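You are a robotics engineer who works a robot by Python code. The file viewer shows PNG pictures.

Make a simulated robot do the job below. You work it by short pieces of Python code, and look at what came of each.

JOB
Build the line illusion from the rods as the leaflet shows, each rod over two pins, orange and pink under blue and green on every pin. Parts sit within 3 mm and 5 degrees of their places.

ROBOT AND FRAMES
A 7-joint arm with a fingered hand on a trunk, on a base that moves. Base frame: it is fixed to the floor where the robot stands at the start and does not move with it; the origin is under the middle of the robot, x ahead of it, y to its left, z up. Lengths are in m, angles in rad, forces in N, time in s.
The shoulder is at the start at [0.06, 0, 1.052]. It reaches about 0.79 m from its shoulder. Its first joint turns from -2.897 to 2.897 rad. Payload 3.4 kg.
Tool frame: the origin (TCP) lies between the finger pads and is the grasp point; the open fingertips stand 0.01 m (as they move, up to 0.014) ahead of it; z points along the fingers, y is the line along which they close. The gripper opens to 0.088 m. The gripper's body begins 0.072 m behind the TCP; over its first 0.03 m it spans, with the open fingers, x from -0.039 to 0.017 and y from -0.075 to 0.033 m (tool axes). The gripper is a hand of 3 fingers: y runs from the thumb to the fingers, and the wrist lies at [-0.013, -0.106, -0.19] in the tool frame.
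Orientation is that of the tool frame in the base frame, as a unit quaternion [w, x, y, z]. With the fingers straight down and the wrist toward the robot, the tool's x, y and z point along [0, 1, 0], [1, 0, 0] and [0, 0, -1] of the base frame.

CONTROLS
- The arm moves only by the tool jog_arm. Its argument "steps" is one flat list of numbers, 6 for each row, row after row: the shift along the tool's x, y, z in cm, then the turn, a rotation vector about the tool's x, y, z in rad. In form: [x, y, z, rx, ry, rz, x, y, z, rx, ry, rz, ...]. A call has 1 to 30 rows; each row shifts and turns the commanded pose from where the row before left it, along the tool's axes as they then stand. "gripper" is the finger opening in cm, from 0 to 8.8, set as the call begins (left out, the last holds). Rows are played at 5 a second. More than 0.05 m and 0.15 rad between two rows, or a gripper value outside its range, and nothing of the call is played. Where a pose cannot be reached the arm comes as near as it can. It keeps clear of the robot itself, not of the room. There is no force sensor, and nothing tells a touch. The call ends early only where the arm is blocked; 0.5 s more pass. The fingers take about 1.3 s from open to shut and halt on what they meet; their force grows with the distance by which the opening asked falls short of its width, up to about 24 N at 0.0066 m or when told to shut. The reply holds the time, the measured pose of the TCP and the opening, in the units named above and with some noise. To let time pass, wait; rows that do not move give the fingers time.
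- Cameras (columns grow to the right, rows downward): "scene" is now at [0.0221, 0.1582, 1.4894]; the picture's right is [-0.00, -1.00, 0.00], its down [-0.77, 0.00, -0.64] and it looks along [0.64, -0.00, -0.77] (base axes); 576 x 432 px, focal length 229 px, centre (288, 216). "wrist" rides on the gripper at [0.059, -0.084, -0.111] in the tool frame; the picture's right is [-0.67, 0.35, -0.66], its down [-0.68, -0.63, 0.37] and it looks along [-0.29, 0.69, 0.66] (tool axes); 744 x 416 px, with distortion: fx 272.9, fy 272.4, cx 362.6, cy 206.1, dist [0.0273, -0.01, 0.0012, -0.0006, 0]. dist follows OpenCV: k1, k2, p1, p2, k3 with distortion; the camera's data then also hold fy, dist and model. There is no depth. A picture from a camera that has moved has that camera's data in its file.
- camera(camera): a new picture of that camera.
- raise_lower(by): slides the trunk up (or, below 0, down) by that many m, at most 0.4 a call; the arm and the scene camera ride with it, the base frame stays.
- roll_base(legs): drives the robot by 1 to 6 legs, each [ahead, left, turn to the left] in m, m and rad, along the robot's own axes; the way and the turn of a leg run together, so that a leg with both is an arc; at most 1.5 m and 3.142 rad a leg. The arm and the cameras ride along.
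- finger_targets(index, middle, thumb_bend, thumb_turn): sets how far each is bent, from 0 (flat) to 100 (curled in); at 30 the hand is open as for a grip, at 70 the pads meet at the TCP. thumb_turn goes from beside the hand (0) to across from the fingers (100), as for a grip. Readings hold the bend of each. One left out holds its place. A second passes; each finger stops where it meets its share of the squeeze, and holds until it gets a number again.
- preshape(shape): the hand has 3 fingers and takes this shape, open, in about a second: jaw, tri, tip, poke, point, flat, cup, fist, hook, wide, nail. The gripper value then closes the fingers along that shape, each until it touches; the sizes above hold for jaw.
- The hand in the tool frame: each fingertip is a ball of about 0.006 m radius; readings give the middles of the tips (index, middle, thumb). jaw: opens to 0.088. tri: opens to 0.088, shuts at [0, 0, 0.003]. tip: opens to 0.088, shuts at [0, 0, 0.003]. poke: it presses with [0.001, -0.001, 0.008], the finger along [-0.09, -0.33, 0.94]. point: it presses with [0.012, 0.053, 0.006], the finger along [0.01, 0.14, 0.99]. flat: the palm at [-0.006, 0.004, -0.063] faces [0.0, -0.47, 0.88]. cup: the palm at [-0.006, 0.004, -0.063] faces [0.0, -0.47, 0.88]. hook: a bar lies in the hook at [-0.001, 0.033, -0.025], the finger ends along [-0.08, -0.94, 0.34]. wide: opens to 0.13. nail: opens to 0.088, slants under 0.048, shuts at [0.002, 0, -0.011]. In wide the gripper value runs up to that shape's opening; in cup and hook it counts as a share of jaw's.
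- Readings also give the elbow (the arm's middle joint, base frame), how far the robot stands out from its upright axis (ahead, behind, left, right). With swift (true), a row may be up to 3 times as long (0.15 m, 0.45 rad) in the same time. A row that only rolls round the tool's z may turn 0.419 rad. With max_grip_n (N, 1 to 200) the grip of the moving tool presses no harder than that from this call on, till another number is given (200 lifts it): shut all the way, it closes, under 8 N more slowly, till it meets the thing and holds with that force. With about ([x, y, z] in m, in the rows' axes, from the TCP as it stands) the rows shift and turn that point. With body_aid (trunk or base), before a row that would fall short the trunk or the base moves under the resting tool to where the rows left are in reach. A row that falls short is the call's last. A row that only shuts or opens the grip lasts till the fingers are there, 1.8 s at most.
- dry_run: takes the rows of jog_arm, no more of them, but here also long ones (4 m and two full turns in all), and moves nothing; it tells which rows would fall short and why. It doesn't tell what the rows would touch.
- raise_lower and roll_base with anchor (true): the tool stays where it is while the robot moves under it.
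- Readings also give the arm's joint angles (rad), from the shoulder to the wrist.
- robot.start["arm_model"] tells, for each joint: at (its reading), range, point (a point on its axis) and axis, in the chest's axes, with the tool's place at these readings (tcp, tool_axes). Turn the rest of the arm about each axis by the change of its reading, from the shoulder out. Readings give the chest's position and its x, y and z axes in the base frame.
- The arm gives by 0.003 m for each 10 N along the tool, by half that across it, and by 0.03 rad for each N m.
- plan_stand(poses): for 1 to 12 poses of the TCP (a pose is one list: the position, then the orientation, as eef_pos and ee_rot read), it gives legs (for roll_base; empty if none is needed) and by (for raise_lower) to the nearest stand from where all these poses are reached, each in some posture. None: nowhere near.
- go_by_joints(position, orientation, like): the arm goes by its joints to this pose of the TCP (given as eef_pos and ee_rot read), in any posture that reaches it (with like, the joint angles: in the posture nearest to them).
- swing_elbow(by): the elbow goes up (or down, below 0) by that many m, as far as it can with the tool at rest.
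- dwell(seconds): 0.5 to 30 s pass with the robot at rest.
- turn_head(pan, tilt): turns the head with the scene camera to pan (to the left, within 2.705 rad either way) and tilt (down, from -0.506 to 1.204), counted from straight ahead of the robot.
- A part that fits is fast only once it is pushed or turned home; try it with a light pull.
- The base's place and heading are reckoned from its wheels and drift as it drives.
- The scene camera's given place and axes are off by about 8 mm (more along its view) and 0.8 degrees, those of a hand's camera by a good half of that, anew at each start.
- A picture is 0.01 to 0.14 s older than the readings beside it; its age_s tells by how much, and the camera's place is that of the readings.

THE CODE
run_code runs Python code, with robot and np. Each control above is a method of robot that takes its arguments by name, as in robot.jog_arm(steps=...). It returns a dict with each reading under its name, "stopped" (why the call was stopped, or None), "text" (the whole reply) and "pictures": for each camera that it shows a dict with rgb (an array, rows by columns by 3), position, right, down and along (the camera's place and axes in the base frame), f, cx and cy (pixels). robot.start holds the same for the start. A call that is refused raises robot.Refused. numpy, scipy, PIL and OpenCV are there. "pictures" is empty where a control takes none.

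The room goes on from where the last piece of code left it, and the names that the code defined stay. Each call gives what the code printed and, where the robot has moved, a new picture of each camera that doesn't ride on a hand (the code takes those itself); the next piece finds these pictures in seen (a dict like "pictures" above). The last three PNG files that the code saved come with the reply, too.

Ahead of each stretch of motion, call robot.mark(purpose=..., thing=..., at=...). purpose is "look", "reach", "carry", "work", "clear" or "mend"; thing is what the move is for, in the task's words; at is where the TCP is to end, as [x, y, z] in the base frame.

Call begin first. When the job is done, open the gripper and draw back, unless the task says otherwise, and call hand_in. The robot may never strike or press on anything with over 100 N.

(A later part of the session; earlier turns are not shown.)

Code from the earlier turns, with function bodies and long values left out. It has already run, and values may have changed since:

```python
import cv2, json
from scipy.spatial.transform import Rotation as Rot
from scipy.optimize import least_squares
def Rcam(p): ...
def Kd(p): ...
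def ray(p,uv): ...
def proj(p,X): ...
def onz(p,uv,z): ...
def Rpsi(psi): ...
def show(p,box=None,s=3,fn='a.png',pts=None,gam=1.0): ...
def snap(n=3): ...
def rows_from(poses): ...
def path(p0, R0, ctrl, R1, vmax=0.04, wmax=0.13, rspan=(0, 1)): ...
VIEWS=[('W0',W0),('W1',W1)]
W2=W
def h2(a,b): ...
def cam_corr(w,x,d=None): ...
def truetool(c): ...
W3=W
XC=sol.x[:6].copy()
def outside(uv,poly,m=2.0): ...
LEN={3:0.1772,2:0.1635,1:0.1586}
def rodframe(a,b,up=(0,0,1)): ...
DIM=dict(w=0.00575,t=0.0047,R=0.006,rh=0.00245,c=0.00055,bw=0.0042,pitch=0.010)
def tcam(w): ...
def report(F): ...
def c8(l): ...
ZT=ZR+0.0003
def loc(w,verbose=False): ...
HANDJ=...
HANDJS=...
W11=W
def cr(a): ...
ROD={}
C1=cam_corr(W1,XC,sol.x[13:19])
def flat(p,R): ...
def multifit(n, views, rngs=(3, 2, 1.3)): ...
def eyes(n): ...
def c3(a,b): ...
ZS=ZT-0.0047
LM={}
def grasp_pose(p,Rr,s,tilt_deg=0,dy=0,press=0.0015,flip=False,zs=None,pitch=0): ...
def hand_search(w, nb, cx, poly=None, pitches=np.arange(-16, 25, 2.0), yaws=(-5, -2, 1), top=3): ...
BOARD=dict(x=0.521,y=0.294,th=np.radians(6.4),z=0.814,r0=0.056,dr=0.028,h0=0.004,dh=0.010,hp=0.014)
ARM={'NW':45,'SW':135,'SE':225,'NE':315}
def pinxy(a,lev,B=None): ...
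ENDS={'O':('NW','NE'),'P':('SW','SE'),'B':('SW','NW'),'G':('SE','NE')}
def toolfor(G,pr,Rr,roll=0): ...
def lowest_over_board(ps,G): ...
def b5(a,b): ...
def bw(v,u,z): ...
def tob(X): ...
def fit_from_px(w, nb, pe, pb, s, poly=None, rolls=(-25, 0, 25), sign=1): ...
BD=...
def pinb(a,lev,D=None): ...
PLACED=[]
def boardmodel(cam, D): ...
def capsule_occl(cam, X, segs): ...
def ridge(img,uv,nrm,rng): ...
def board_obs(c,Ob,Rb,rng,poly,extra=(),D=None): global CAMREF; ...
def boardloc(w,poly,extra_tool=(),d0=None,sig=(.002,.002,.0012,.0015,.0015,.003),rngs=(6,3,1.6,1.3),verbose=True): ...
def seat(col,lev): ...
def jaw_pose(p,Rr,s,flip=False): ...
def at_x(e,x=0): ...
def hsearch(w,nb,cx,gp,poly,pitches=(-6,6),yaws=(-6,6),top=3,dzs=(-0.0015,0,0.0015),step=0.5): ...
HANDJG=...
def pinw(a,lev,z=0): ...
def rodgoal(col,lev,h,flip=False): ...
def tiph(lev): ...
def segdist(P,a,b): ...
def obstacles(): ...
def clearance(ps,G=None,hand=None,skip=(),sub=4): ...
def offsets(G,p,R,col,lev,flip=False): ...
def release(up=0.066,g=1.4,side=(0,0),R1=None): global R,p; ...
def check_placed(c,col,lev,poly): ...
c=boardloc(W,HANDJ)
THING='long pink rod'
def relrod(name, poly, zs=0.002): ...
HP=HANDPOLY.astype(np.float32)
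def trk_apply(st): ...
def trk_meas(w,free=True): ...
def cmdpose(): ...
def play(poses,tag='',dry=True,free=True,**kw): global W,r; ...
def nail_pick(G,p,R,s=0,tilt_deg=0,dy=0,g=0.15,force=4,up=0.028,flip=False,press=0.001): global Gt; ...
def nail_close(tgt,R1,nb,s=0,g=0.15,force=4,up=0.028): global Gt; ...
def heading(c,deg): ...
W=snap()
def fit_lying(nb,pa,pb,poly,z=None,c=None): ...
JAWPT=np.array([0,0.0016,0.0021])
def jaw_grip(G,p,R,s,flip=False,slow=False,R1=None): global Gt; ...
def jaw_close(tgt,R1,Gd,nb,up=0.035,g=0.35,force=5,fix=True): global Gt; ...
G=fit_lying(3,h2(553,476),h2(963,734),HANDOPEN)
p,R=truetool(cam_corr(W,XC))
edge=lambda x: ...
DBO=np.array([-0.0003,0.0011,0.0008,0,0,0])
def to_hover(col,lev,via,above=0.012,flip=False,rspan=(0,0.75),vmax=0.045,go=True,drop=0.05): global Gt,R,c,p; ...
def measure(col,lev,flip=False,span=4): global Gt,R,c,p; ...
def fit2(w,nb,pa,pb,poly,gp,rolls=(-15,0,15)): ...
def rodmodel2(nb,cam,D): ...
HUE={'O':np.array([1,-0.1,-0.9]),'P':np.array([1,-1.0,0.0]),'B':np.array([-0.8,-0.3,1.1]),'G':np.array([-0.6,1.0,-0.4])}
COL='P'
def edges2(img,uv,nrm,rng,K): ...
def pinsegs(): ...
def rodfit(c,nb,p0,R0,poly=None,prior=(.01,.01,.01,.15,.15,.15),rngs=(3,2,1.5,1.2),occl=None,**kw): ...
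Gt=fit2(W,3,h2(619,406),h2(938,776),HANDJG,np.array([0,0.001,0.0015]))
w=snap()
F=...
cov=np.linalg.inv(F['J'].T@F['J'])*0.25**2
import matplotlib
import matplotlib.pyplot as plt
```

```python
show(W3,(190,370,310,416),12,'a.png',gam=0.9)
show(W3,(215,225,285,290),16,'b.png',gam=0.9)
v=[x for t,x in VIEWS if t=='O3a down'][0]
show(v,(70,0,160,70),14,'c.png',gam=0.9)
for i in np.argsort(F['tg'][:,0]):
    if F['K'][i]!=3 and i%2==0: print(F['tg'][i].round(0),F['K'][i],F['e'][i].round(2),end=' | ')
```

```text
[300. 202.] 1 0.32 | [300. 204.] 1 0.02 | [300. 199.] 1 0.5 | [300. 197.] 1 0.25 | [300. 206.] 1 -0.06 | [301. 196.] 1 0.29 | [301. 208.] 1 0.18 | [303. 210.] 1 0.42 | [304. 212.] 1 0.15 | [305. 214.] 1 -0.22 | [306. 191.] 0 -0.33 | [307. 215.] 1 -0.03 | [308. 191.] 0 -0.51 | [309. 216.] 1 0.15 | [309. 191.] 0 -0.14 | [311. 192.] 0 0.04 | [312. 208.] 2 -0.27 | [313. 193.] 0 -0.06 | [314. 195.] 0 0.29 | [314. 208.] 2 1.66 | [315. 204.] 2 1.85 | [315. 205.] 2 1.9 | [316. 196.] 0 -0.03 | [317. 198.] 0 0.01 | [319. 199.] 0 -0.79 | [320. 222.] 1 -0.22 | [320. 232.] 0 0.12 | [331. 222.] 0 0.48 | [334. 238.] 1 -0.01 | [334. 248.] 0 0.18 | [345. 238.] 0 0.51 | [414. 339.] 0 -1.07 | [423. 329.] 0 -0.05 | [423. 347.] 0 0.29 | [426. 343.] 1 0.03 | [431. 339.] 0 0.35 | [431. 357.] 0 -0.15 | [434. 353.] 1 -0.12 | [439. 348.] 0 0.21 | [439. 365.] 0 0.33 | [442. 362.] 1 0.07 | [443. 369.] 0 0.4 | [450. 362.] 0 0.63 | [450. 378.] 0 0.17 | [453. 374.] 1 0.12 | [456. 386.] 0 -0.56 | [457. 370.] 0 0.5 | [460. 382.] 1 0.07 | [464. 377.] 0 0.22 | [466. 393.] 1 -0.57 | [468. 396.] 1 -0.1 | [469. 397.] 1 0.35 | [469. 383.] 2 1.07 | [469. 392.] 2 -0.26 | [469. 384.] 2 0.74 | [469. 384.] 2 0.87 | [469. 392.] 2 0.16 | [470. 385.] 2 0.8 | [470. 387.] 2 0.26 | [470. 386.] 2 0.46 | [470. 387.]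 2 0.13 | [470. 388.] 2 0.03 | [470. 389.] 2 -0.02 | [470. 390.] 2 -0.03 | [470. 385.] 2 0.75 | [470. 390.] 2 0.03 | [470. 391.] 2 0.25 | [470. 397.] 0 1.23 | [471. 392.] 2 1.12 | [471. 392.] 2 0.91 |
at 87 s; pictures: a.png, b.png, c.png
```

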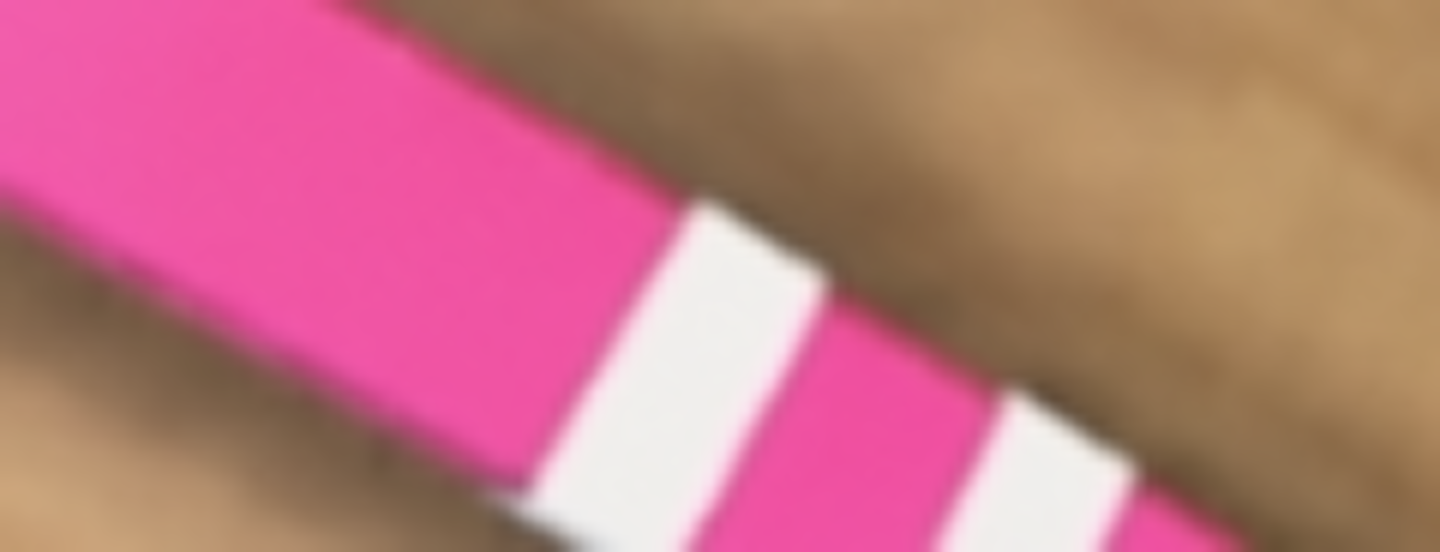

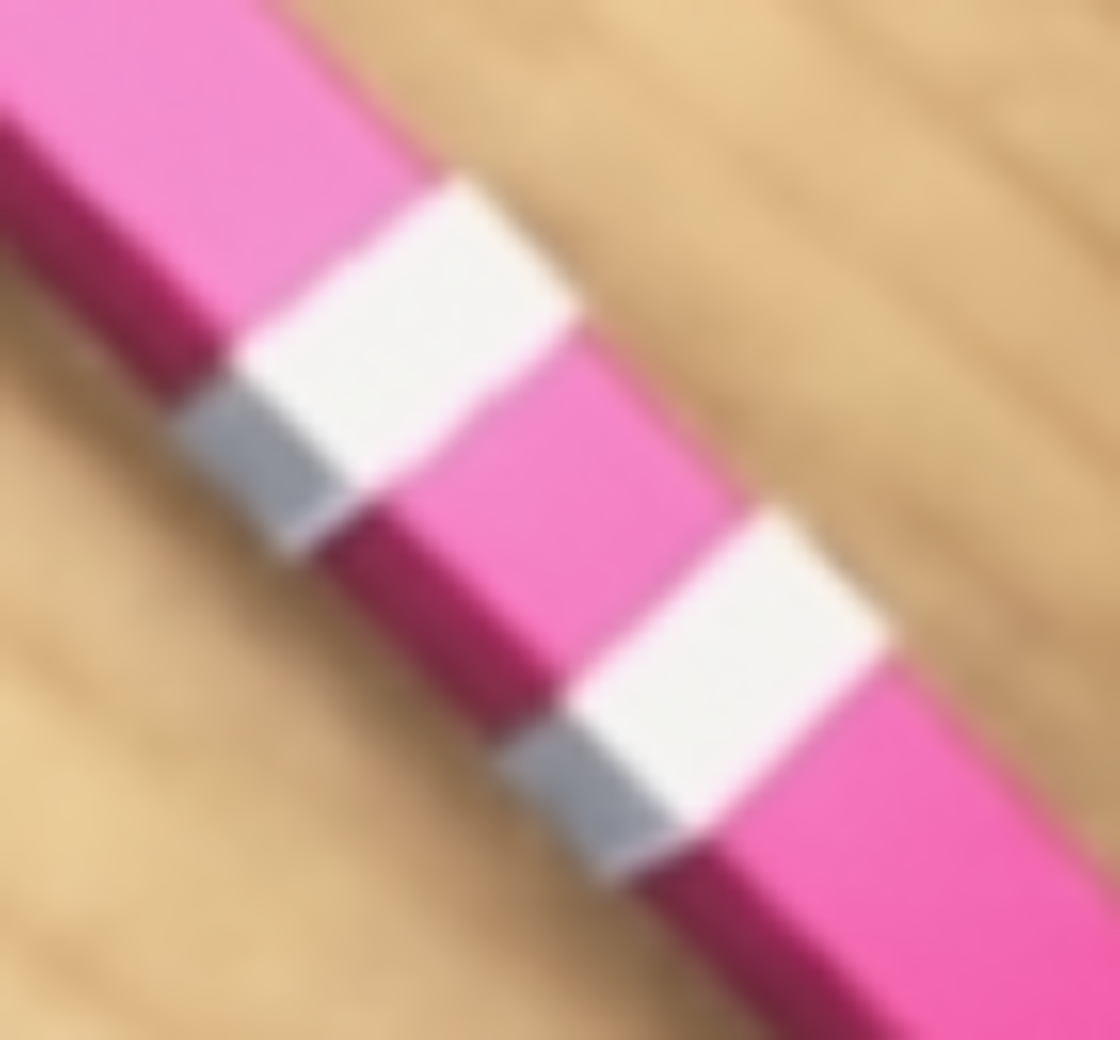

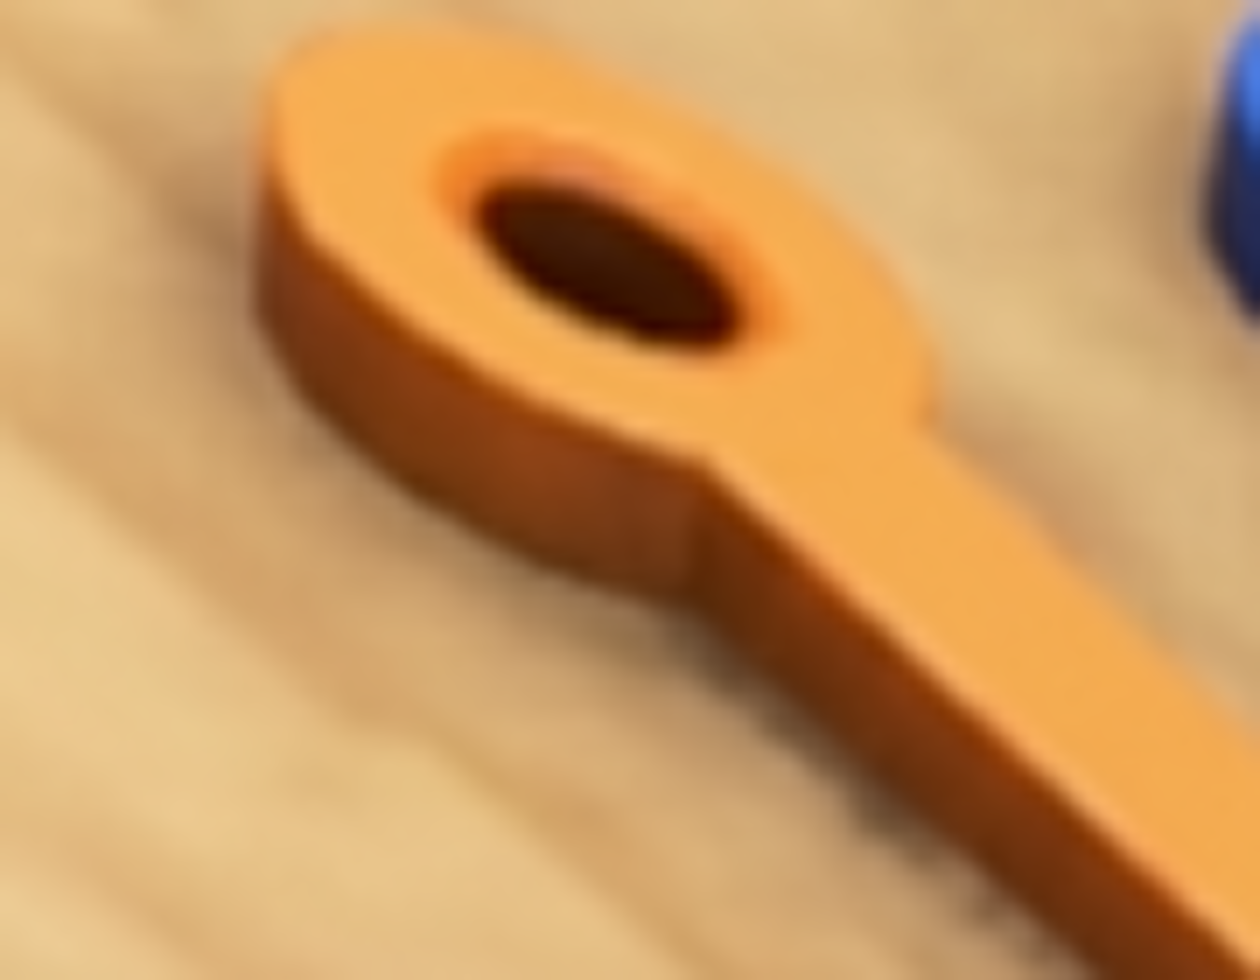

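```python
DIM.update(e=0.0002,a12c=0.0,a12s=0.0,dL=0.0,tb=0.0047)
def rodmodel2(nb,cam,D):
    L=LEN[nb]+D['dL'];P=[];T=[];O=[];K=[]
    def add(p,t,o,k): P.append(p);T.append(t);O.append(o);K.append(k)
    for x in np.linspace(-1,1,30)*(LEN[nb]/2-0.009):
        if abs(x)<0.005*nb: continue
        for s in(-1,1):
            near=s*cam[1]>0.02
            add((x,s*D['w']/2,0),(1,0,0),(0,s,0),1 if near else 0)
            if near: add((x,s*D['w']/2,-D['t']),(1,0,0),(0,0,-1),0)
    for s in(-1,1):
        cx=s*L/2;dv=np.array([cam[0]-s*LEN[nb]/2,cam[1]]);dv=dv/np.linalg.norm(dv)
        for a in np.radians(np.arange(0,360,7.5)):
            n=np.array([np.cos(a),np.sin(a)]);t=(-n[1],n[0],0);f=n@dv;Rr=D['R']+D['a12c']*np.cos(12*a)+D['a12s']*np.cos(16*a)
            if n[0]*s>-0.72:
                if f<0.05: add((cx+Rr*n[0],Rr*n[1],0),t,(n[0],n[1],0),0)
                elif f>0.4: add((cx+Rr*n[0],Rr*n[1],0),t,(n[0],n[1],0),1)
                if f>0.4 and n[0]*s>-0.4: add((cx+Rr*n[0],Rr*n[1],-D['tb']),t,(n[0],n[1],0),0)
            if f<-0.15 and round(np.degrees(a)/7.5)%3==0: add((cx+D['rh']*n[0],D['rh']*n[1],-D['c']),t,(-n[0],-n[1],0),2)
    for i in range(nb):
        xb=(i-(nb-1)/2)*D['pitch']
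        for s in(-1,1):
            facing=s*(cam[0]-xb)>0;e=0 if facing else D['e']   # the end wall that faces the camera is white too
            for y in np.linspace(-0.0016,0.0016,6): add((xb+s*D['bw']/2,y,e),(0,1,0),(s,0,0),3)
            if abs(cam[1])>0.03:
                for z in(-0.0016,-0.0024,-0.0032): add((xb+s*D['bw']/2,np.sign(cam[1])*(D['w']/2+e),z),(0,0,1),(s,0,0),3)
    return np.array(P,float),np.array(T,float),np.array(O,float),np.array(K)
def vw(tag,k=0): return [x for t,x in VIEWS if t==tag][k]
sets=[(W3,HP,'P2a',ROD['P2a']),(W2,HP,'P2a',ROD['P2a']),(W2,HP,'O3a',ROD['O3a']),(W2,HP,'B2a',ROD['B2a']),(vw('O3a hover'),HP,'O3a',ROD['O3a']),(vw('P3a hover'),HP,'P3a',ROD['P3a']),(vw('P3a hover'),HP,'G3b',ROD['G3b']),
      (W11,HANDJS,'O3b',ROD['O3b']),(W11,HANDJS,'O2b',ROD['O2b']),(vw('jaw down',1),HANDJ,'P3a',(G['p'],G['R'])),(W3,HP,'O3b',rodframe(np.array([.5373,-.1354,ZT]),np.array([.5565,-.3115,ZT])))]
dk=['w','t','tb','R','rh','c','bw','pitch','e','a12c','a12s']
FS=[]
for w_,poly,n,(p0,R0) in sets:
    COL=n[0];cc=cam_corr(w_,XC);F=rodfit(cc,int(n[1]),p0,R0,poly,prior=(.01,.01,.003,.002,.002,.1),rngs=(5,3,2,1.3));FS.append((cc,poly,n,F));print(n,F['med'].round(2),F['inl'].round(2),F['p'][2].round(4),end=' | ')
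def obsfor(cc,poly,n,p,R):
    global COL
    COL=n[0];nb=int(n[1]);cam=R.T@(cc['position']-p);P,T,O,K=rodmodel2(nb,cam,DIM);X=P@R.T+p;uv=proj(cc,X);t=proj(cc,X+T@R.T*1e-4)-uv;t/=np.linalg.norm(t,axis=1)[:,None];nr=np.c_[-t[:,1],t[:,0]]
    nr*=np.sign(((proj(cc,X+O@R.T*1e-4)-uv)*nr).sum(1))[:,None];vis=(uv[:,0]>4)&(uv[:,0]<739)&(uv[:,1]>4)&(uv[:,1]<411);uv[~vis]=10;vis&=outside(uv,poly)
    off,st=edges2(cc['rgb'].astype(np.float32),uv,nr,1.4,K);ok=vis&(st>12)
    return cam,ok,(uv+nr*off[:,None])[ok],nr[ok]
OB=[obsfor(cc,poly,n,F['p'],F['R']) for cc,poly,n,F in FS]
def f(v):
    D=dict(DIM);D.update(zip(dk,v[:len(dk)]));e=[]
    for i,((cc,poly,n,F),(cam,ok,tg,nr)) in enumerate(zip(FS,OB)):
        u=v[len(dk)+6*i:][:6];R=F['R']@Rot.from_rotvec(u[3:]).as_matrix();P=rodmodel2(int(n[1]),cam,D)[0][ok]
        e+=[((proj(cc,P@R.T+F['p']+u[:3])-tg)*nr).sum(1),[R[2,0]/0.0015*0.3,R[2,1]/0.002*0.3]]
    return np.concatenate(e)
from scipy.sparse import lil_matrix
v0=np.r_[[DIM[k] for k in dk],np.zeros(6*len(FS))];sp=lil_matrix((len(f(v0)),len(v0)),dtype=int);sp[:,:len(dk)]=1;o=0
for i,x in enumerate(OB): m=len(x[2])+2;sp[o:o+m,len(dk)+6*i:len(dk)+6*i+6]=1;o+=m
s=least_squares(f,v0,loss='cauchy',f_scale=0.25,x_scale=np.r_[[1e-4]*len(dk),([.001]*3+[.01]*3)*len(FS)],jac_sparsity=sp,max_nfev=25)
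print();print({k:round(x*1000,2) for k,x in zip(dk,s.x)},np.median(abs(f(v0))),np.median(abs(s.fun)))
DIM.update(zip(dk,s.x));COL='P'
Gt=fit2(W,3,h2(619,406),h2(938,776),HANDJG,np.array([0,0.001,0.0015]),rolls=(0,));offsets(Gt,p,R,'P',0)
```

```text
P2a 0.15 0.85 0.811 | P2a 0.15 0.85 0.811 | O3a 0.16 0.98 0.8112 | B2a 0.13 0.98 0.8108 | O3a 0.15 0.9 0.8115 | P3a 0.17 0.91 0.8123 | G3b 0.13 1.0 0.8122 | O3b 0.28 0.44 0.8115 | O2b 0.13 0.94 0.8102 | P3a 0.17 0.9 0.8119 | O3b 0.15 0.93 0.8109 | 
{'w': np.float64(5.76), 't': np.float64(4.69), 'tb': np.float64(4.71), 'R': np.float64(6.04), 'rh': np.float64(2.44), 'c': np.float64(0.56), 'bw': np.float64(4.2), 'pitch': np.float64(10.01), 'e': np.float64(0.2), 'a12c': np.float64(-0.0), 'a12s': np.float64(-0.01)} 0.14510295204818904 0.1385993355331288
mid [-47.33   0.43  10.45] eyes [[40.1, 0.0, -3.9], [-134.8, 0.8, 24.8]] yaw -0.27 pitch(+end down) -9.34 roll -2.6 med 0.18 n 182 inl 0.85
[0.     0.2049 2.6658]
  eye-pin (along, across, underside over tip) +end [ 0.1 -3.2 15.5]  -end [ 0.9 -0.4 -2. ]
at 87 s; pictures: none, as the robot has not moved
```

```python
def goal2(col,lev,ha,hb,flip=False):
    ends=ENDS[col][::-1] if flip else ENDS[col]
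    return rodframe(*[pinw(e,lev,tiph(lev)+0.0047+h) for e,h in zip(ends,(ha,hb))])
def near(col,lev,ha=0.0025,hb=0.0025,flip=False):
    tgt,R1=toolfor(Gt,*goal2(col,lev,ha,hb,flip))
    ps=path(p,R,[np.r_[tgt[:2],(p[2]+tgt[2])/2],tgt],R1,vmax=0.005,wmax=0.03)
    play(ps,col+str(lev)+' near');return measure(col,lev,flip,span=3)
tgt,R1=toolfor(Gt,*goal2('P',0,0.002,-0.004))
ps=path(p,R,[tgt],R1,vmax=0.005,wmax=0.03);clearance(ps,Gt,skip=('SW0','SE0'))
play(ps,'P0 near');d=measure('P',0,span=3)
show(W,(240,160,490,416),5.5,'a.png',Gt['uv'],gam=0.8)
```

```text
clearance hand 12.6 mm SE4 5 0 | rod 2.9 mm (np.str_('SE1'), 0)
P0 near 3 rows  p [0.4638 0.2923 0.8438] err [-1.1 -0.2 -0.5] [ 0.13  0.09 -0.06] gap 0.0024 q [-1.775, 1.051, -1.14, 1.831, 0.384, 0.737, 1.091] t 87.9
mid [-47.2    0.69  10.54] eyes [[40.1, -0.8, -4.7], [-134.5, 2.2, 25.8]] yaw -0.96 pitch(+end down) -9.91 roll -3.2 med 0.17 n 183 inl 0.84
    at pinch [ 0.  -0.1  2.3]
  board d [ 1.2  0.8  0.8 -0.3  0.1 -2.7] n 225 med 0.14 inl 0.90
  eye-pin (along, across, underside over tip) +end [0.6 1.4 3.1]  -end [ 0.7 -0.4 -4.8]
at 88 s; pictures: scene, a.png
```

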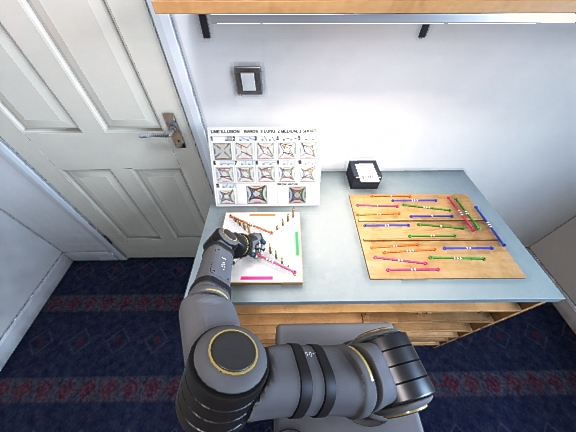

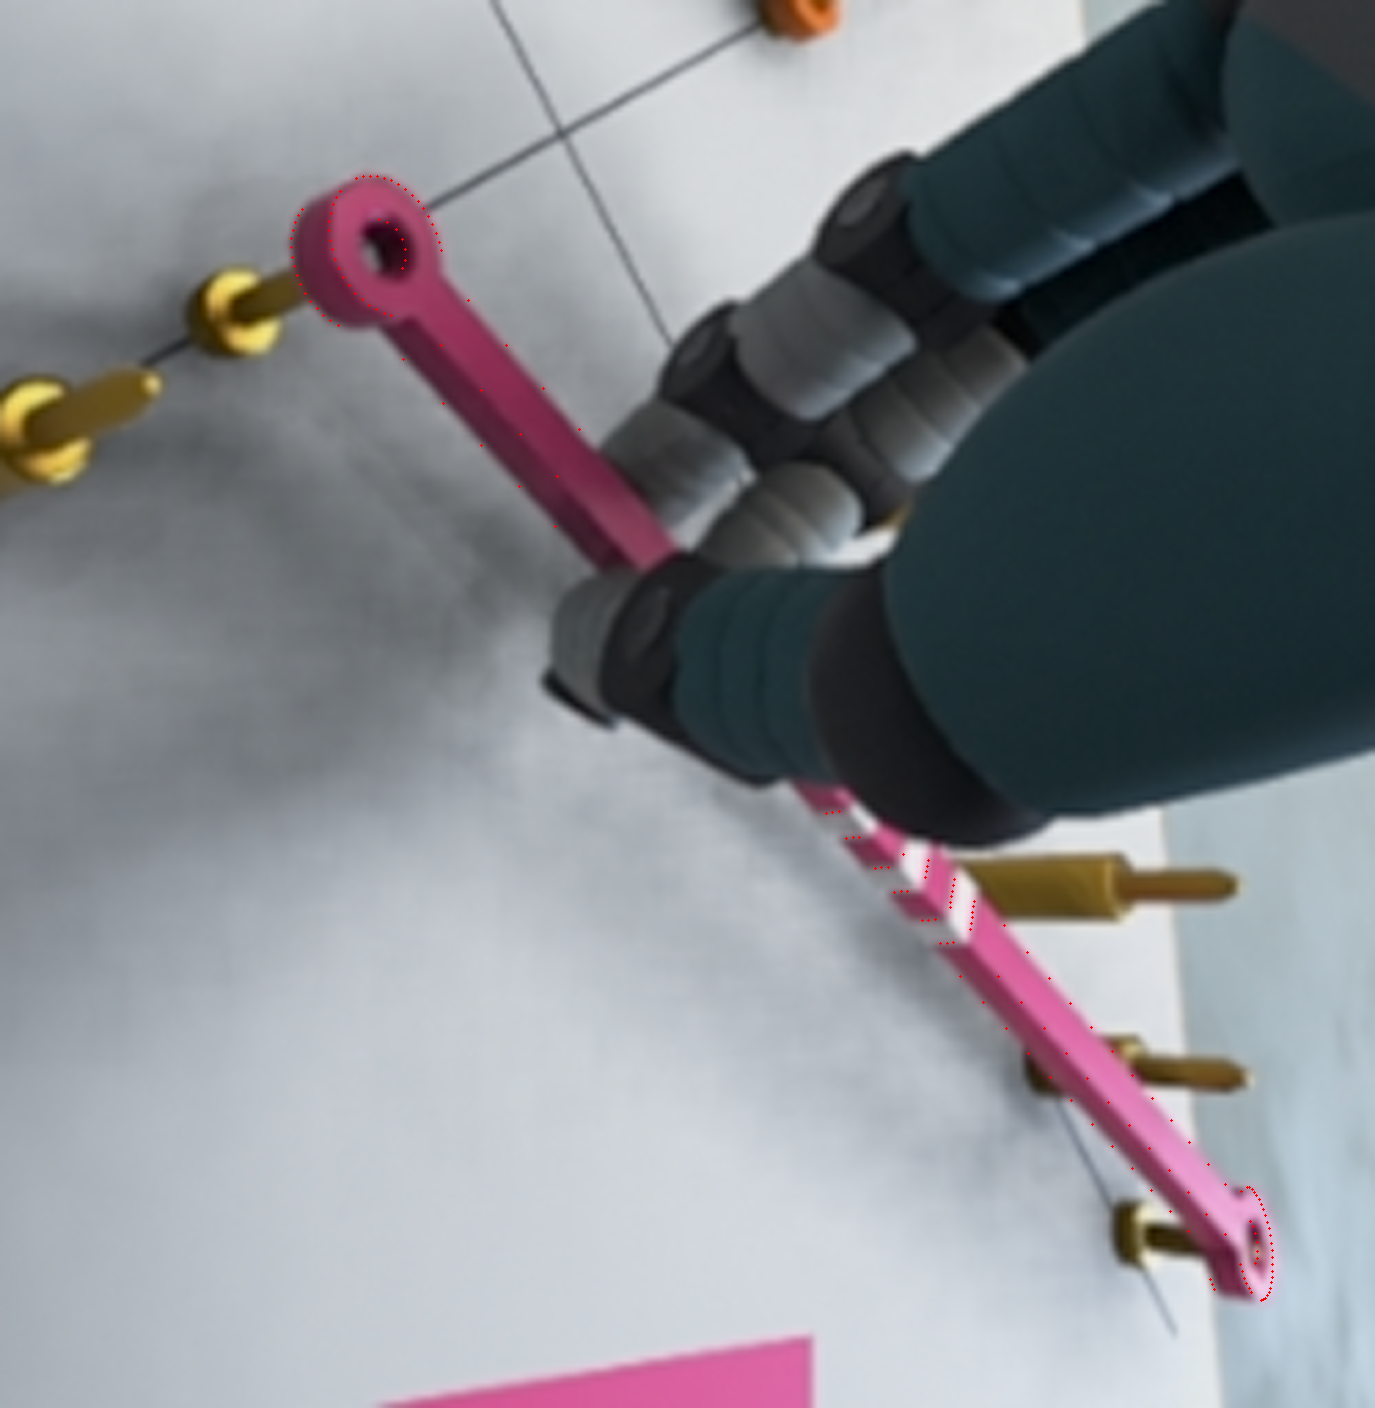

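```python
def insert(col,lev,flip=False,depth=0.0105):
    global Gt,c,p,R
    tgt,R1=toolfor(Gt,*goal2(col,lev,-depth,-depth,flip));h=p[2]-tgt[2]
    zs=np.linspace(h,0,max(4,int(np.ceil(h/0.004))+1))[1:];zs[0]=max(zs[0],h-max(0.0015,(h-depth)*0.5))
    ps=[(p,R)]+[(tgt+[0,0,z],R1) for z in zs]
    robot.mark(purpose='carry',thing=THING,at=list(map(float,tgt)))
    play(ps,col+str(lev)+' insert')
    c=boardloc(W,HANDJG,[tuple(Gt['eyes'])],d0=c['d']);p,R=truetool(c)
    # does the rod fit the pose "on both pins"?
    nb=Gt['nb'];best=None;occ=[s for s in pinsegs()]
    for ha in(-0.0155,-0.0105,-0.006):
        for hb in(-0.0155,-0.0105,-0.006):
            F=rodfit(c,nb,*goal2(col,lev,ha,hb,flip),HANDJG,rngs=(3,2,1.3),occl=occ,prior=(.002,.002,.003,.05,.02,.01))
            if best is None or F['inl']>best['inl']: best=F
    G=dict(best);G['eyes']=(best['eyes']-p)@R;G['R']=R.T@best['R'];print('   inl %.2f n %d'%(best['inl'],best['n']));return offsets(G,p,R,col,lev,flip),best
d,F=insert('P',0)
show(W,(240,160,490,416),5.5,'a.png',F['uv'],gam=0.8)
```

```text
P0 insert 3 rows  p [0.4649 0.2915 0.8318] err [-0.3 -0.9 -1. ] [ 0.02  0.06 -0.17] gap 0.002 q [-1.745, 1.096, -1.114, 1.782, 0.379, 0.775, 1.103] t 88.9
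  board d [ 0.6  1.5  0.9 -0.   1.  -2. ] n 192 med 0.15 inl 0.92
   inl 0.87 n 158
  eye-pin (along, across, underside over tip) +end [  0.5   0.6 -10.1]  -end [  0.4  -0.  -14.2]
at 89 s; pictures: scene, a.png
```

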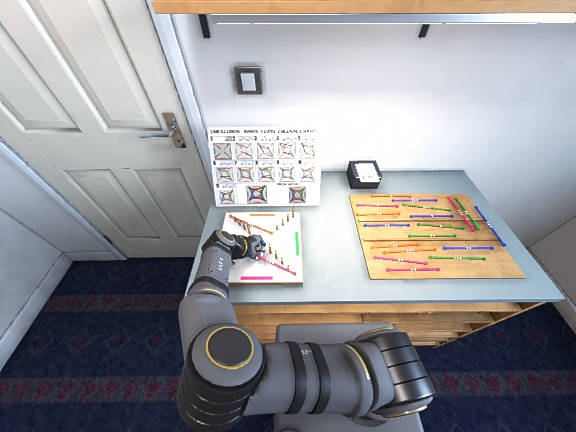

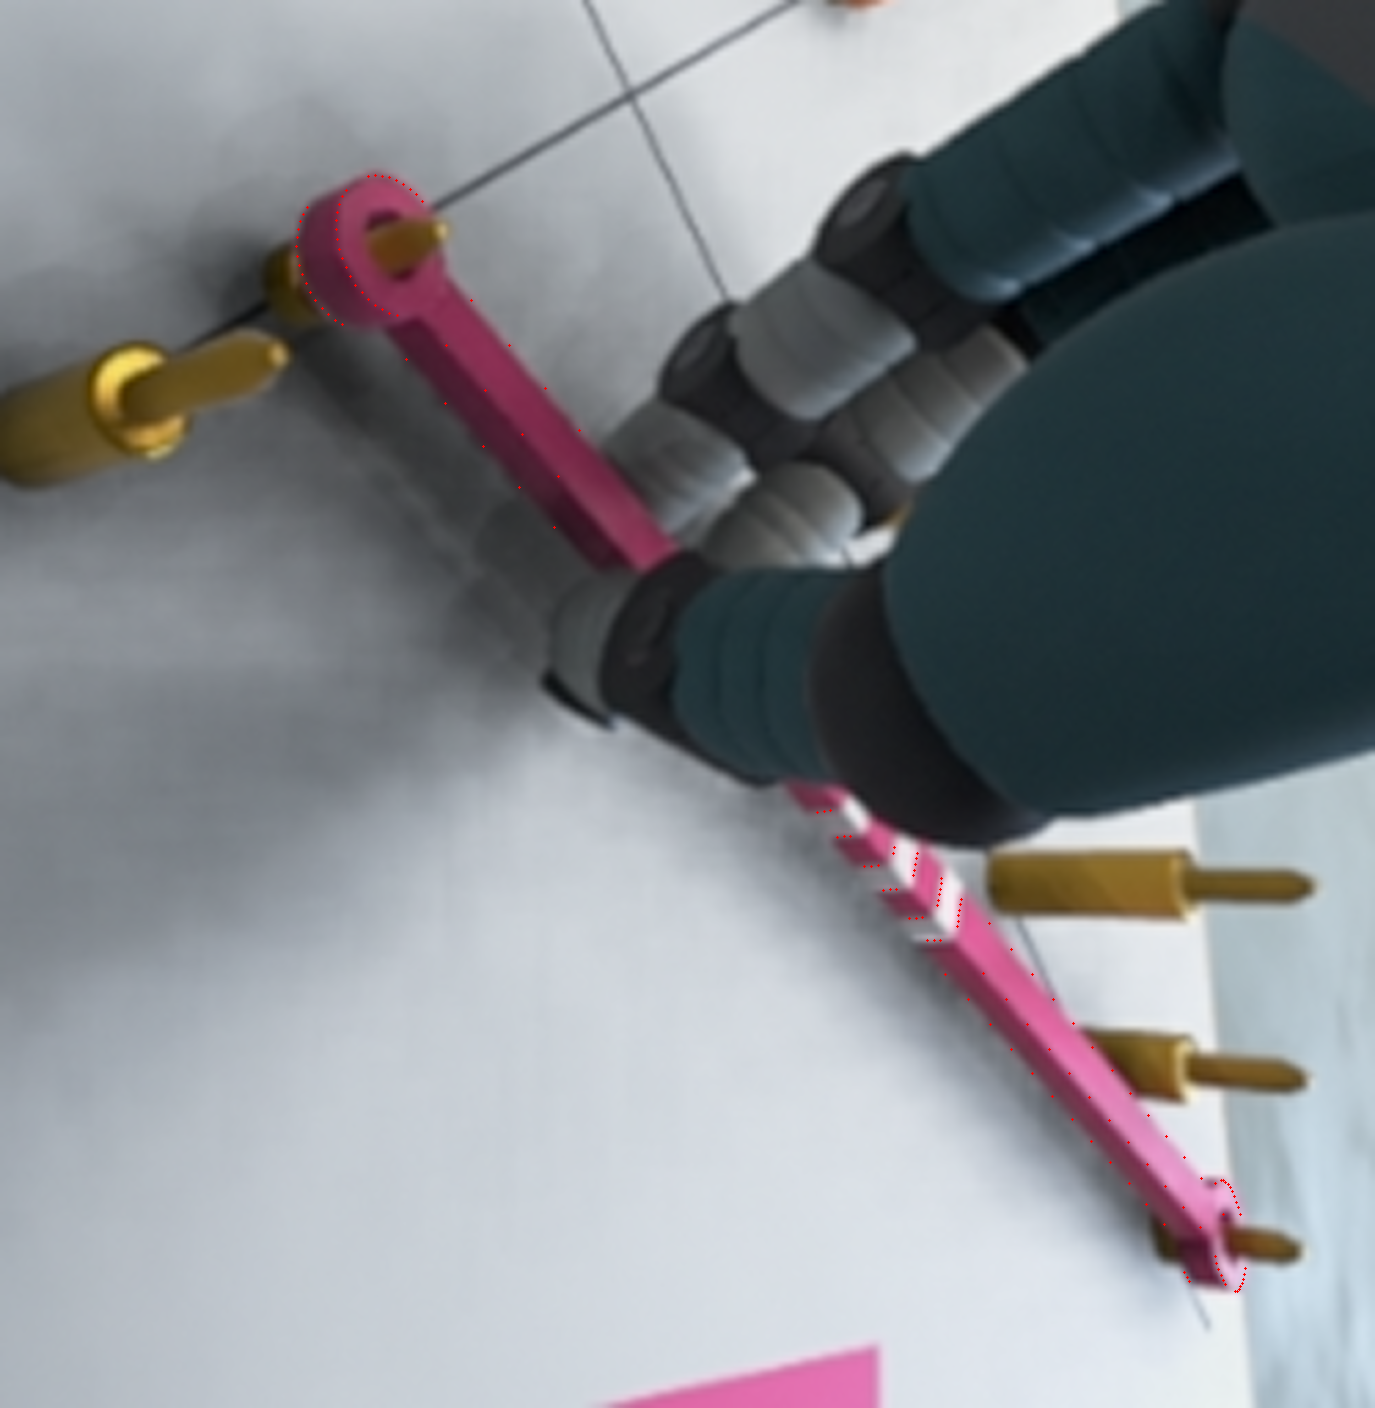

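```python
print(onz(C1,[h2(337,335),h2(816,731),h2(600,547)],ZS))
DRAGPT=np.array([-0.001,0.0012,0.0088])   # where the rod's top lies when the nearly shut pads rest on it
def drag_pose(pc,Rr,s=0,dz=0,flip=False):
    x=Rr[:,0]*(-1 if flip else 1);R=Rpsi(np.arctan2(x[1],x[0])-np.pi/2);return pc+s*x-R@DRAGPT+[0,0,dz],R
def release_and_go(via,tgt,R1,up=0.06,g=1.4,rspan=(0.0,0.85),go=True,vmax=0.048,next_thing=None):
    global THING
    p0,R0=cmdpose();top=p0+[0,0,up]
    a=[(p0,R0)]*3+[(p0+[0,0,z],R0) for z in(0.006,0.02)]
    b=path(p0+[0,0,0.02],R0,[top+[0,0,0.02],top+[0,0,0.04]]+[np.array(v,float) for v in via]+[tgt+[0,0,0.06],tgt],R1,vmax=vmax,rspan=(max(rspan[0],0.06),rspan[1]))
    ps=a+b[1:];h,_=clearance([(x+DBO[:3],y) for x,y in ps[4:]]);print('  rows',len(ps)-1)
    if not go: print(robot.dry_run(steps=rows_from(ps))['text']);return ps
    assert h>0.003
    robot.mark(purpose='clear',thing=THING,at=list(map(float,top)))
    k=int(np.argmax([x[2]>top[2] for x,_ in ps]))
    if next_thing: THING=next_thing
    return ps,k
PLACED.append(('P',0))
tgt,R1=drag_pose(*ROD['G3b'],dz=0.012)
ps=release_and_go([[0.60,0.12,0.92],[0.58,-0.2,0.90]],tgt,R1,go=False)
```

```text
[[ 0.4307 -0.0775  0.8062]
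 [ 0.4881 -0.5727  0.8062]
 [ 0.4592 -0.3047  0.8062]]
  clearance hand 14.5 mm P0 0 0 
  rows 24
every row is in reach
fingertips at the last pose, as now bent (base frame): [[0.54, -0.371, 0.828], [0.542, -0.386, 0.829], [0.525, -0.377, 0.829]]
at 89 s; pictures: scene
```

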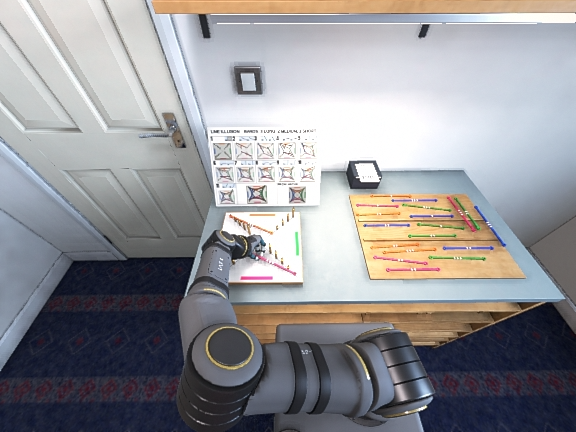

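```python
def release(col,lev,up=None,g=1.4,side=(0,0)):
    global p,R,c,COL
    p0,R0=cmdpose();up=up or max(0.025,BOARD['z']+tiph(4)+0.016-p0[2]);tgt=p0+[side[0],side[1],up]
    ps=[(p0,R0)]*3+path(p0,R0,[p0+[0,0,up*0.6],p0+[0,0,up],tgt],R0,vmax=0.025)[1:]
    robot.mark(purpose='clear',thing=THING,at=list(map(float,tgt)))
    if (col,lev) not in PLACED: PLACED.append((col,lev))
    clearance([(x+DBO[:3],y) for x,y in ps[3:]]);play(ps,'release',gripper=g)
    c=boardloc(W,HANDJ,d0=DBO);COL=col;return check_placed(c,col,lev,HANDJ)
def check_placed(c,col,lev,poly):
    pr,Rr=rodgoal(col,lev,seat(col,lev));nb=[3,2,1,2,3][lev]
    F=rodfit(c,nb,pr,Rr,poly,rngs=(2.5,1.5,1.2),prior=(.001,.001,.002,.03,.02,.005),occl=pinsegs())
    print('  placed',col,lev,'eye errors mm',((F['eyes']-np.array([pinw(e,lev,seat(col,lev)) for e in ENDS[col]]))@Rr*1000).round(1).tolist(),'n',F['n'],'inl %.2f'%F['inl']);return F
def travel(via,tgt,R1,tag,rspan=(0,0.85),vmax=0.048,wmax=0.14,drop=0.05,**kw):
    p0,R0=cmdpose();ps=path(p0,R0,[np.array(v,float) for v in via]+[tgt+[0,0,drop],tgt+[0,0,drop*0.5],tgt],R1,vmax=vmax,wmax=wmax,rspan=rspan)
    a,b=ps[-2][0],ps[-1][0]
    if np.linalg.norm(a-b)>0.012: ps=ps[:-1]+[(a+(b-a)*0.72,R1),ps[-1]]
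    h,_=clearance([(x+DBO[:3],y) for x,y in ps]);assert h>0.003
    return play(ps,tag,**kw)
F=release('P',0,side=(0.004,-0.004))
show(W,(150,60,560,416),3.4,'b.png',gam=0.8)
THING='long green rod';COL='G'
robot.mark(purpose='reach',thing=THING,at=list(map(float,tgt-[0,0,0.012])))
travel([[0.50,0.25,0.93],[0.62,0.05,0.92],[0.57,-0.25,0.89]],tgt,R1,'G3b hover',gripper=0.2)
G,p,R=relrod('G3b',HANDJS);report(G)
show(W,None,2,'a.png',G['uv'])
```

```text
clearance hand 6.9 mm P0 0 0 
release 6 rows  p [0.4691 0.288  0.8946] err [1.1 0.2 0.7] [ 0.12  0.04 -0.23] gap 0.0122 q [-1.791, 0.972, -1.227, 1.787, 0.298, 0.871, 1.051] t 91.6
  board d [ 0.8  1.   0.8  0.3 -0.3 -3. ] n 306 med 0.13 inl 0.94
  placed P 0 eye errors mm [[0.3, 0.1, 0.9], [0.1, -0.1, 0.8]] n 195 inl 0.93
  clearance hand 17.2 mm SE4 3 1 
G3b hover 20 rows  p [ 0.5346 -0.377   0.8316] err [ 1.3 -1.4 -0.1] [ 0.21  0.01 -0.12] gap 0.0006 q [1.005, 0.867, -0.101, 1.4, 0.977, 0.763, -1.712] t 96.9
   G3b off map [ 0.6 -0.4 -0. ] n 204 inl 0.94
mid [ 535.13 -377.    810.88] eyes [[528.7, -288.6, 811.2], [541.6, -465.4, 810.6]] yaw 94.19 pitch(+end down) 0.19 roll -1.6 med 0.16 n 204 inl 0.94
at 97 s; pictures: scene, b.png, a.png
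```

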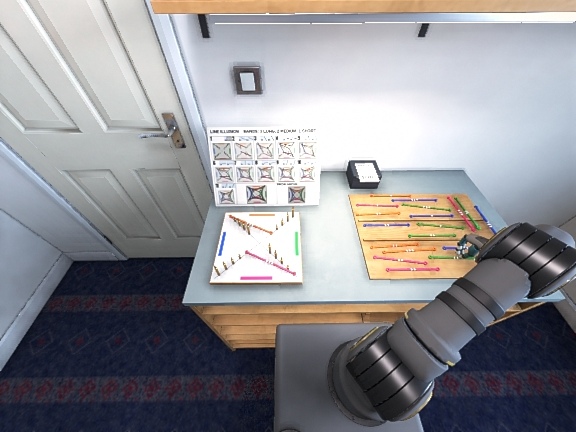

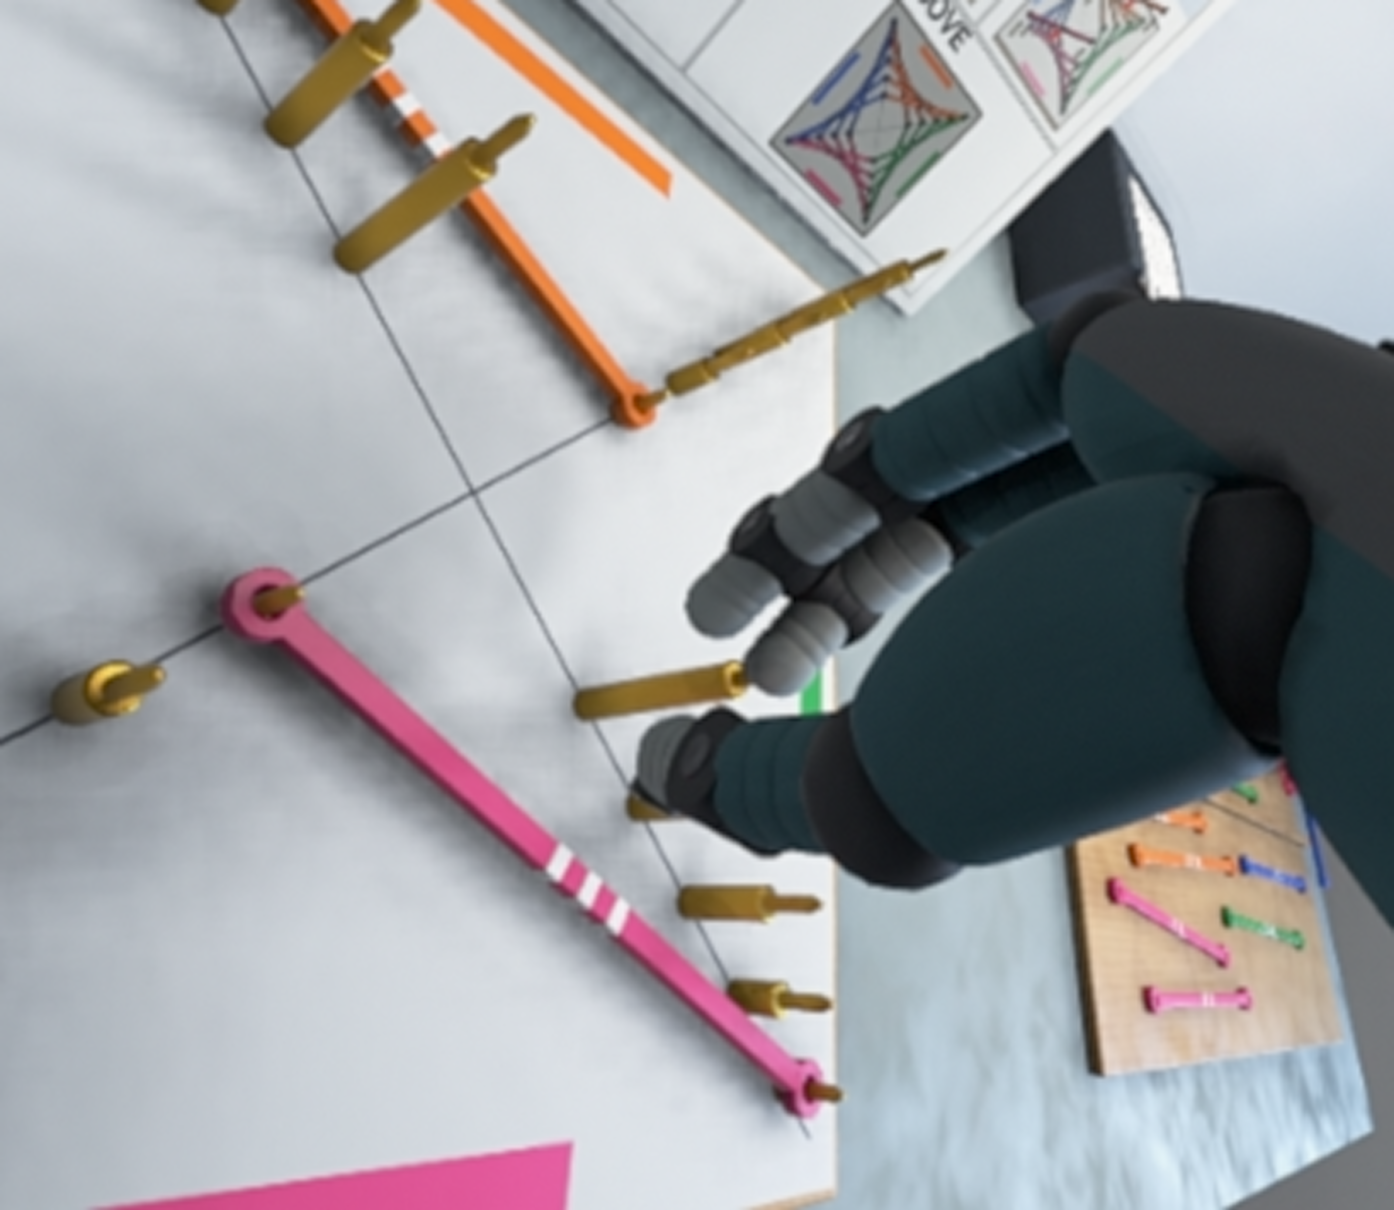

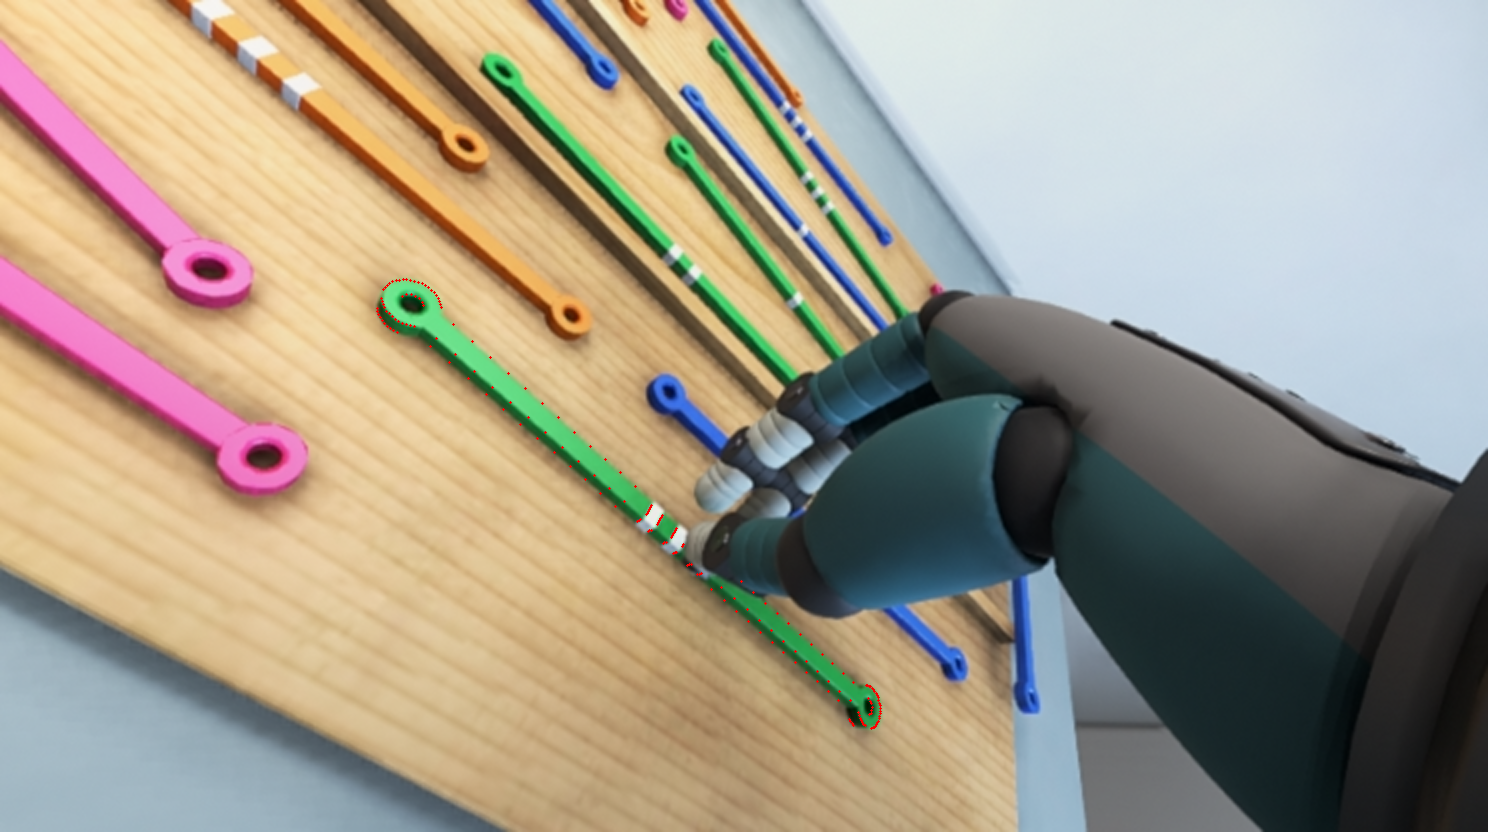

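```python
cc=cam_corr(W,XC);FE=onz(cc,[h2(2,568),h2(497,825)],G['p'][2]-0.0047);print(FE)
fedge=lambda y:FE[0,0]+(FE[1,0]-FE[0,0])*(y-FE[0,1])/(FE[1,1]-FE[0,1])
def drag_plan(G,p,R,ctrl,deg1,s=0,press=0.0008,rspan=(0,1),vmax=0.022,wmax=0.13):
    z=G['p'][2];pf,Rf=flat(G['p'],G['R']);pf[2]=z
    t0,R0=drag_pose(pf,Rf,s,-press)
    a=[(p,R),(t0+[0,0,0.006],R0),(t0+[0,0,0.002],R0),(t0,R0),(t0,R0)]
    rp=path(pf,Rf,[np.r_[q,z] for q in ctrl],heading(pf,deg1)[1],vmax=vmax,wmax=wmax,rspan=rspan)
    b=[drag_pose(x,y,s,-press) for x,y in rp[1:]]
    return a+b,rp
def tray_clear(name,rp,s=0,ignore=()):
    nb=int(name[1]);m=(9,);mf=(9,)
    for x,y in rp:
        A=np.linspace(x+y[:,0]*LEN[nb]/2,x-y[:,0]*LEN[nb]/2,60)[:,:2];ra=np.full(60,0.003);ra[[0,-1]]=0.006
        for n in ROD:
            if n==name or n in ignore: continue
            e=eyes(n);B=np.linspace(e[0],e[1],60)[:,:2];rb=ra
            d=(np.linalg.norm(A[:,None]-B[None],axis=2)-ra[:,None]-rb[None]).min()
            if d<m[0]: m=(d,n)
            d=(np.linalg.norm((x+s*y[:,0])[:2]-B,axis=1)-rb).min()
            if d<mf[0]: mf=(d,n)
    print('  rod clear %.1f mm of'%(m[0]*1000),m[1],'| press point %.1f mm from'%(mf[0]*1000),mf[1])
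for n in('O3a','P3a'): ROD.pop(n,None);LM.pop(n+'+',None);LM.pop(n+'-',None)
ps,rp=drag_plan(G,p,R,[[0.52,-0.425],[0.485,-0.40],[fedge(-0.368)+0.0135,-0.368]],66,s=-0.012,rspan=(0.05,1));tray_clear('G3b',rp,-0.012)
print(len(ps),robot.dry_run(steps=rows_from(ps))['text'])
```

```text
[[ 0.4548 -0.2921  0.8062]
 [ 0.464  -0.3777  0.8062]]
  rod clear 7.2 mm of P2b | press point 36.0 mm from B2b
16 every row is in reach
fingertips at the last pose, as now bent (base frame): [[0.485, -0.364, 0.815], [0.497, -0.37, 0.816], [0.483, -0.38, 0.816]]
at 97 s; pictures: scene
```

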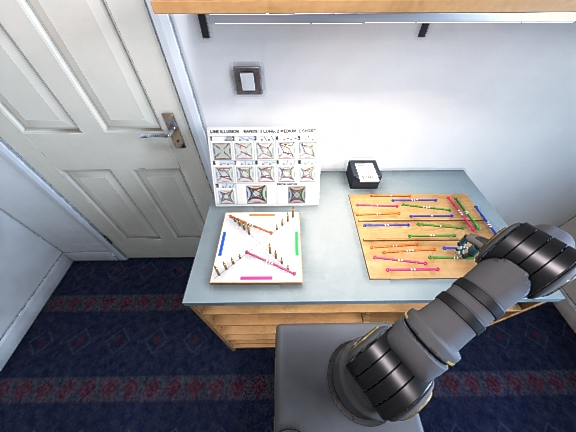

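```python
robot.mark(purpose='work',thing=THING,at=list(map(float,ps[-1][0])))
play(ps[:8],'drag start',free=False)
Gt=hsearch(W,3,DRAGPT[0]+0.012,DRAGPT,HANDJG,pitches=(-0.5,0.5),yaws=(-10,10))
show(W,None,2,'a.png',Gt['uv'])
```

```text
drag start 7 rows  p [ 0.5272 -0.4047  0.8195] err [-0.1  2.4  0.6] [-0.18 -0.03  0.05] gap 0.0028 q [1.077, 1.058, -0.099, 1.094, 0.883, 0.993, -1.791] t 98.8
mid [11.04  2.98  7.96] eyes [[98.7, 15.7, 7.9], [-76.7, -9.7, 8.0]] yaw 8.22 pitch(+end down) -0.05 roll 1.1 med 0.14 n 185 inl 0.98
    at pinch [-1.   1.2  8. ]
at 99 s; pictures: scene, a.png
```

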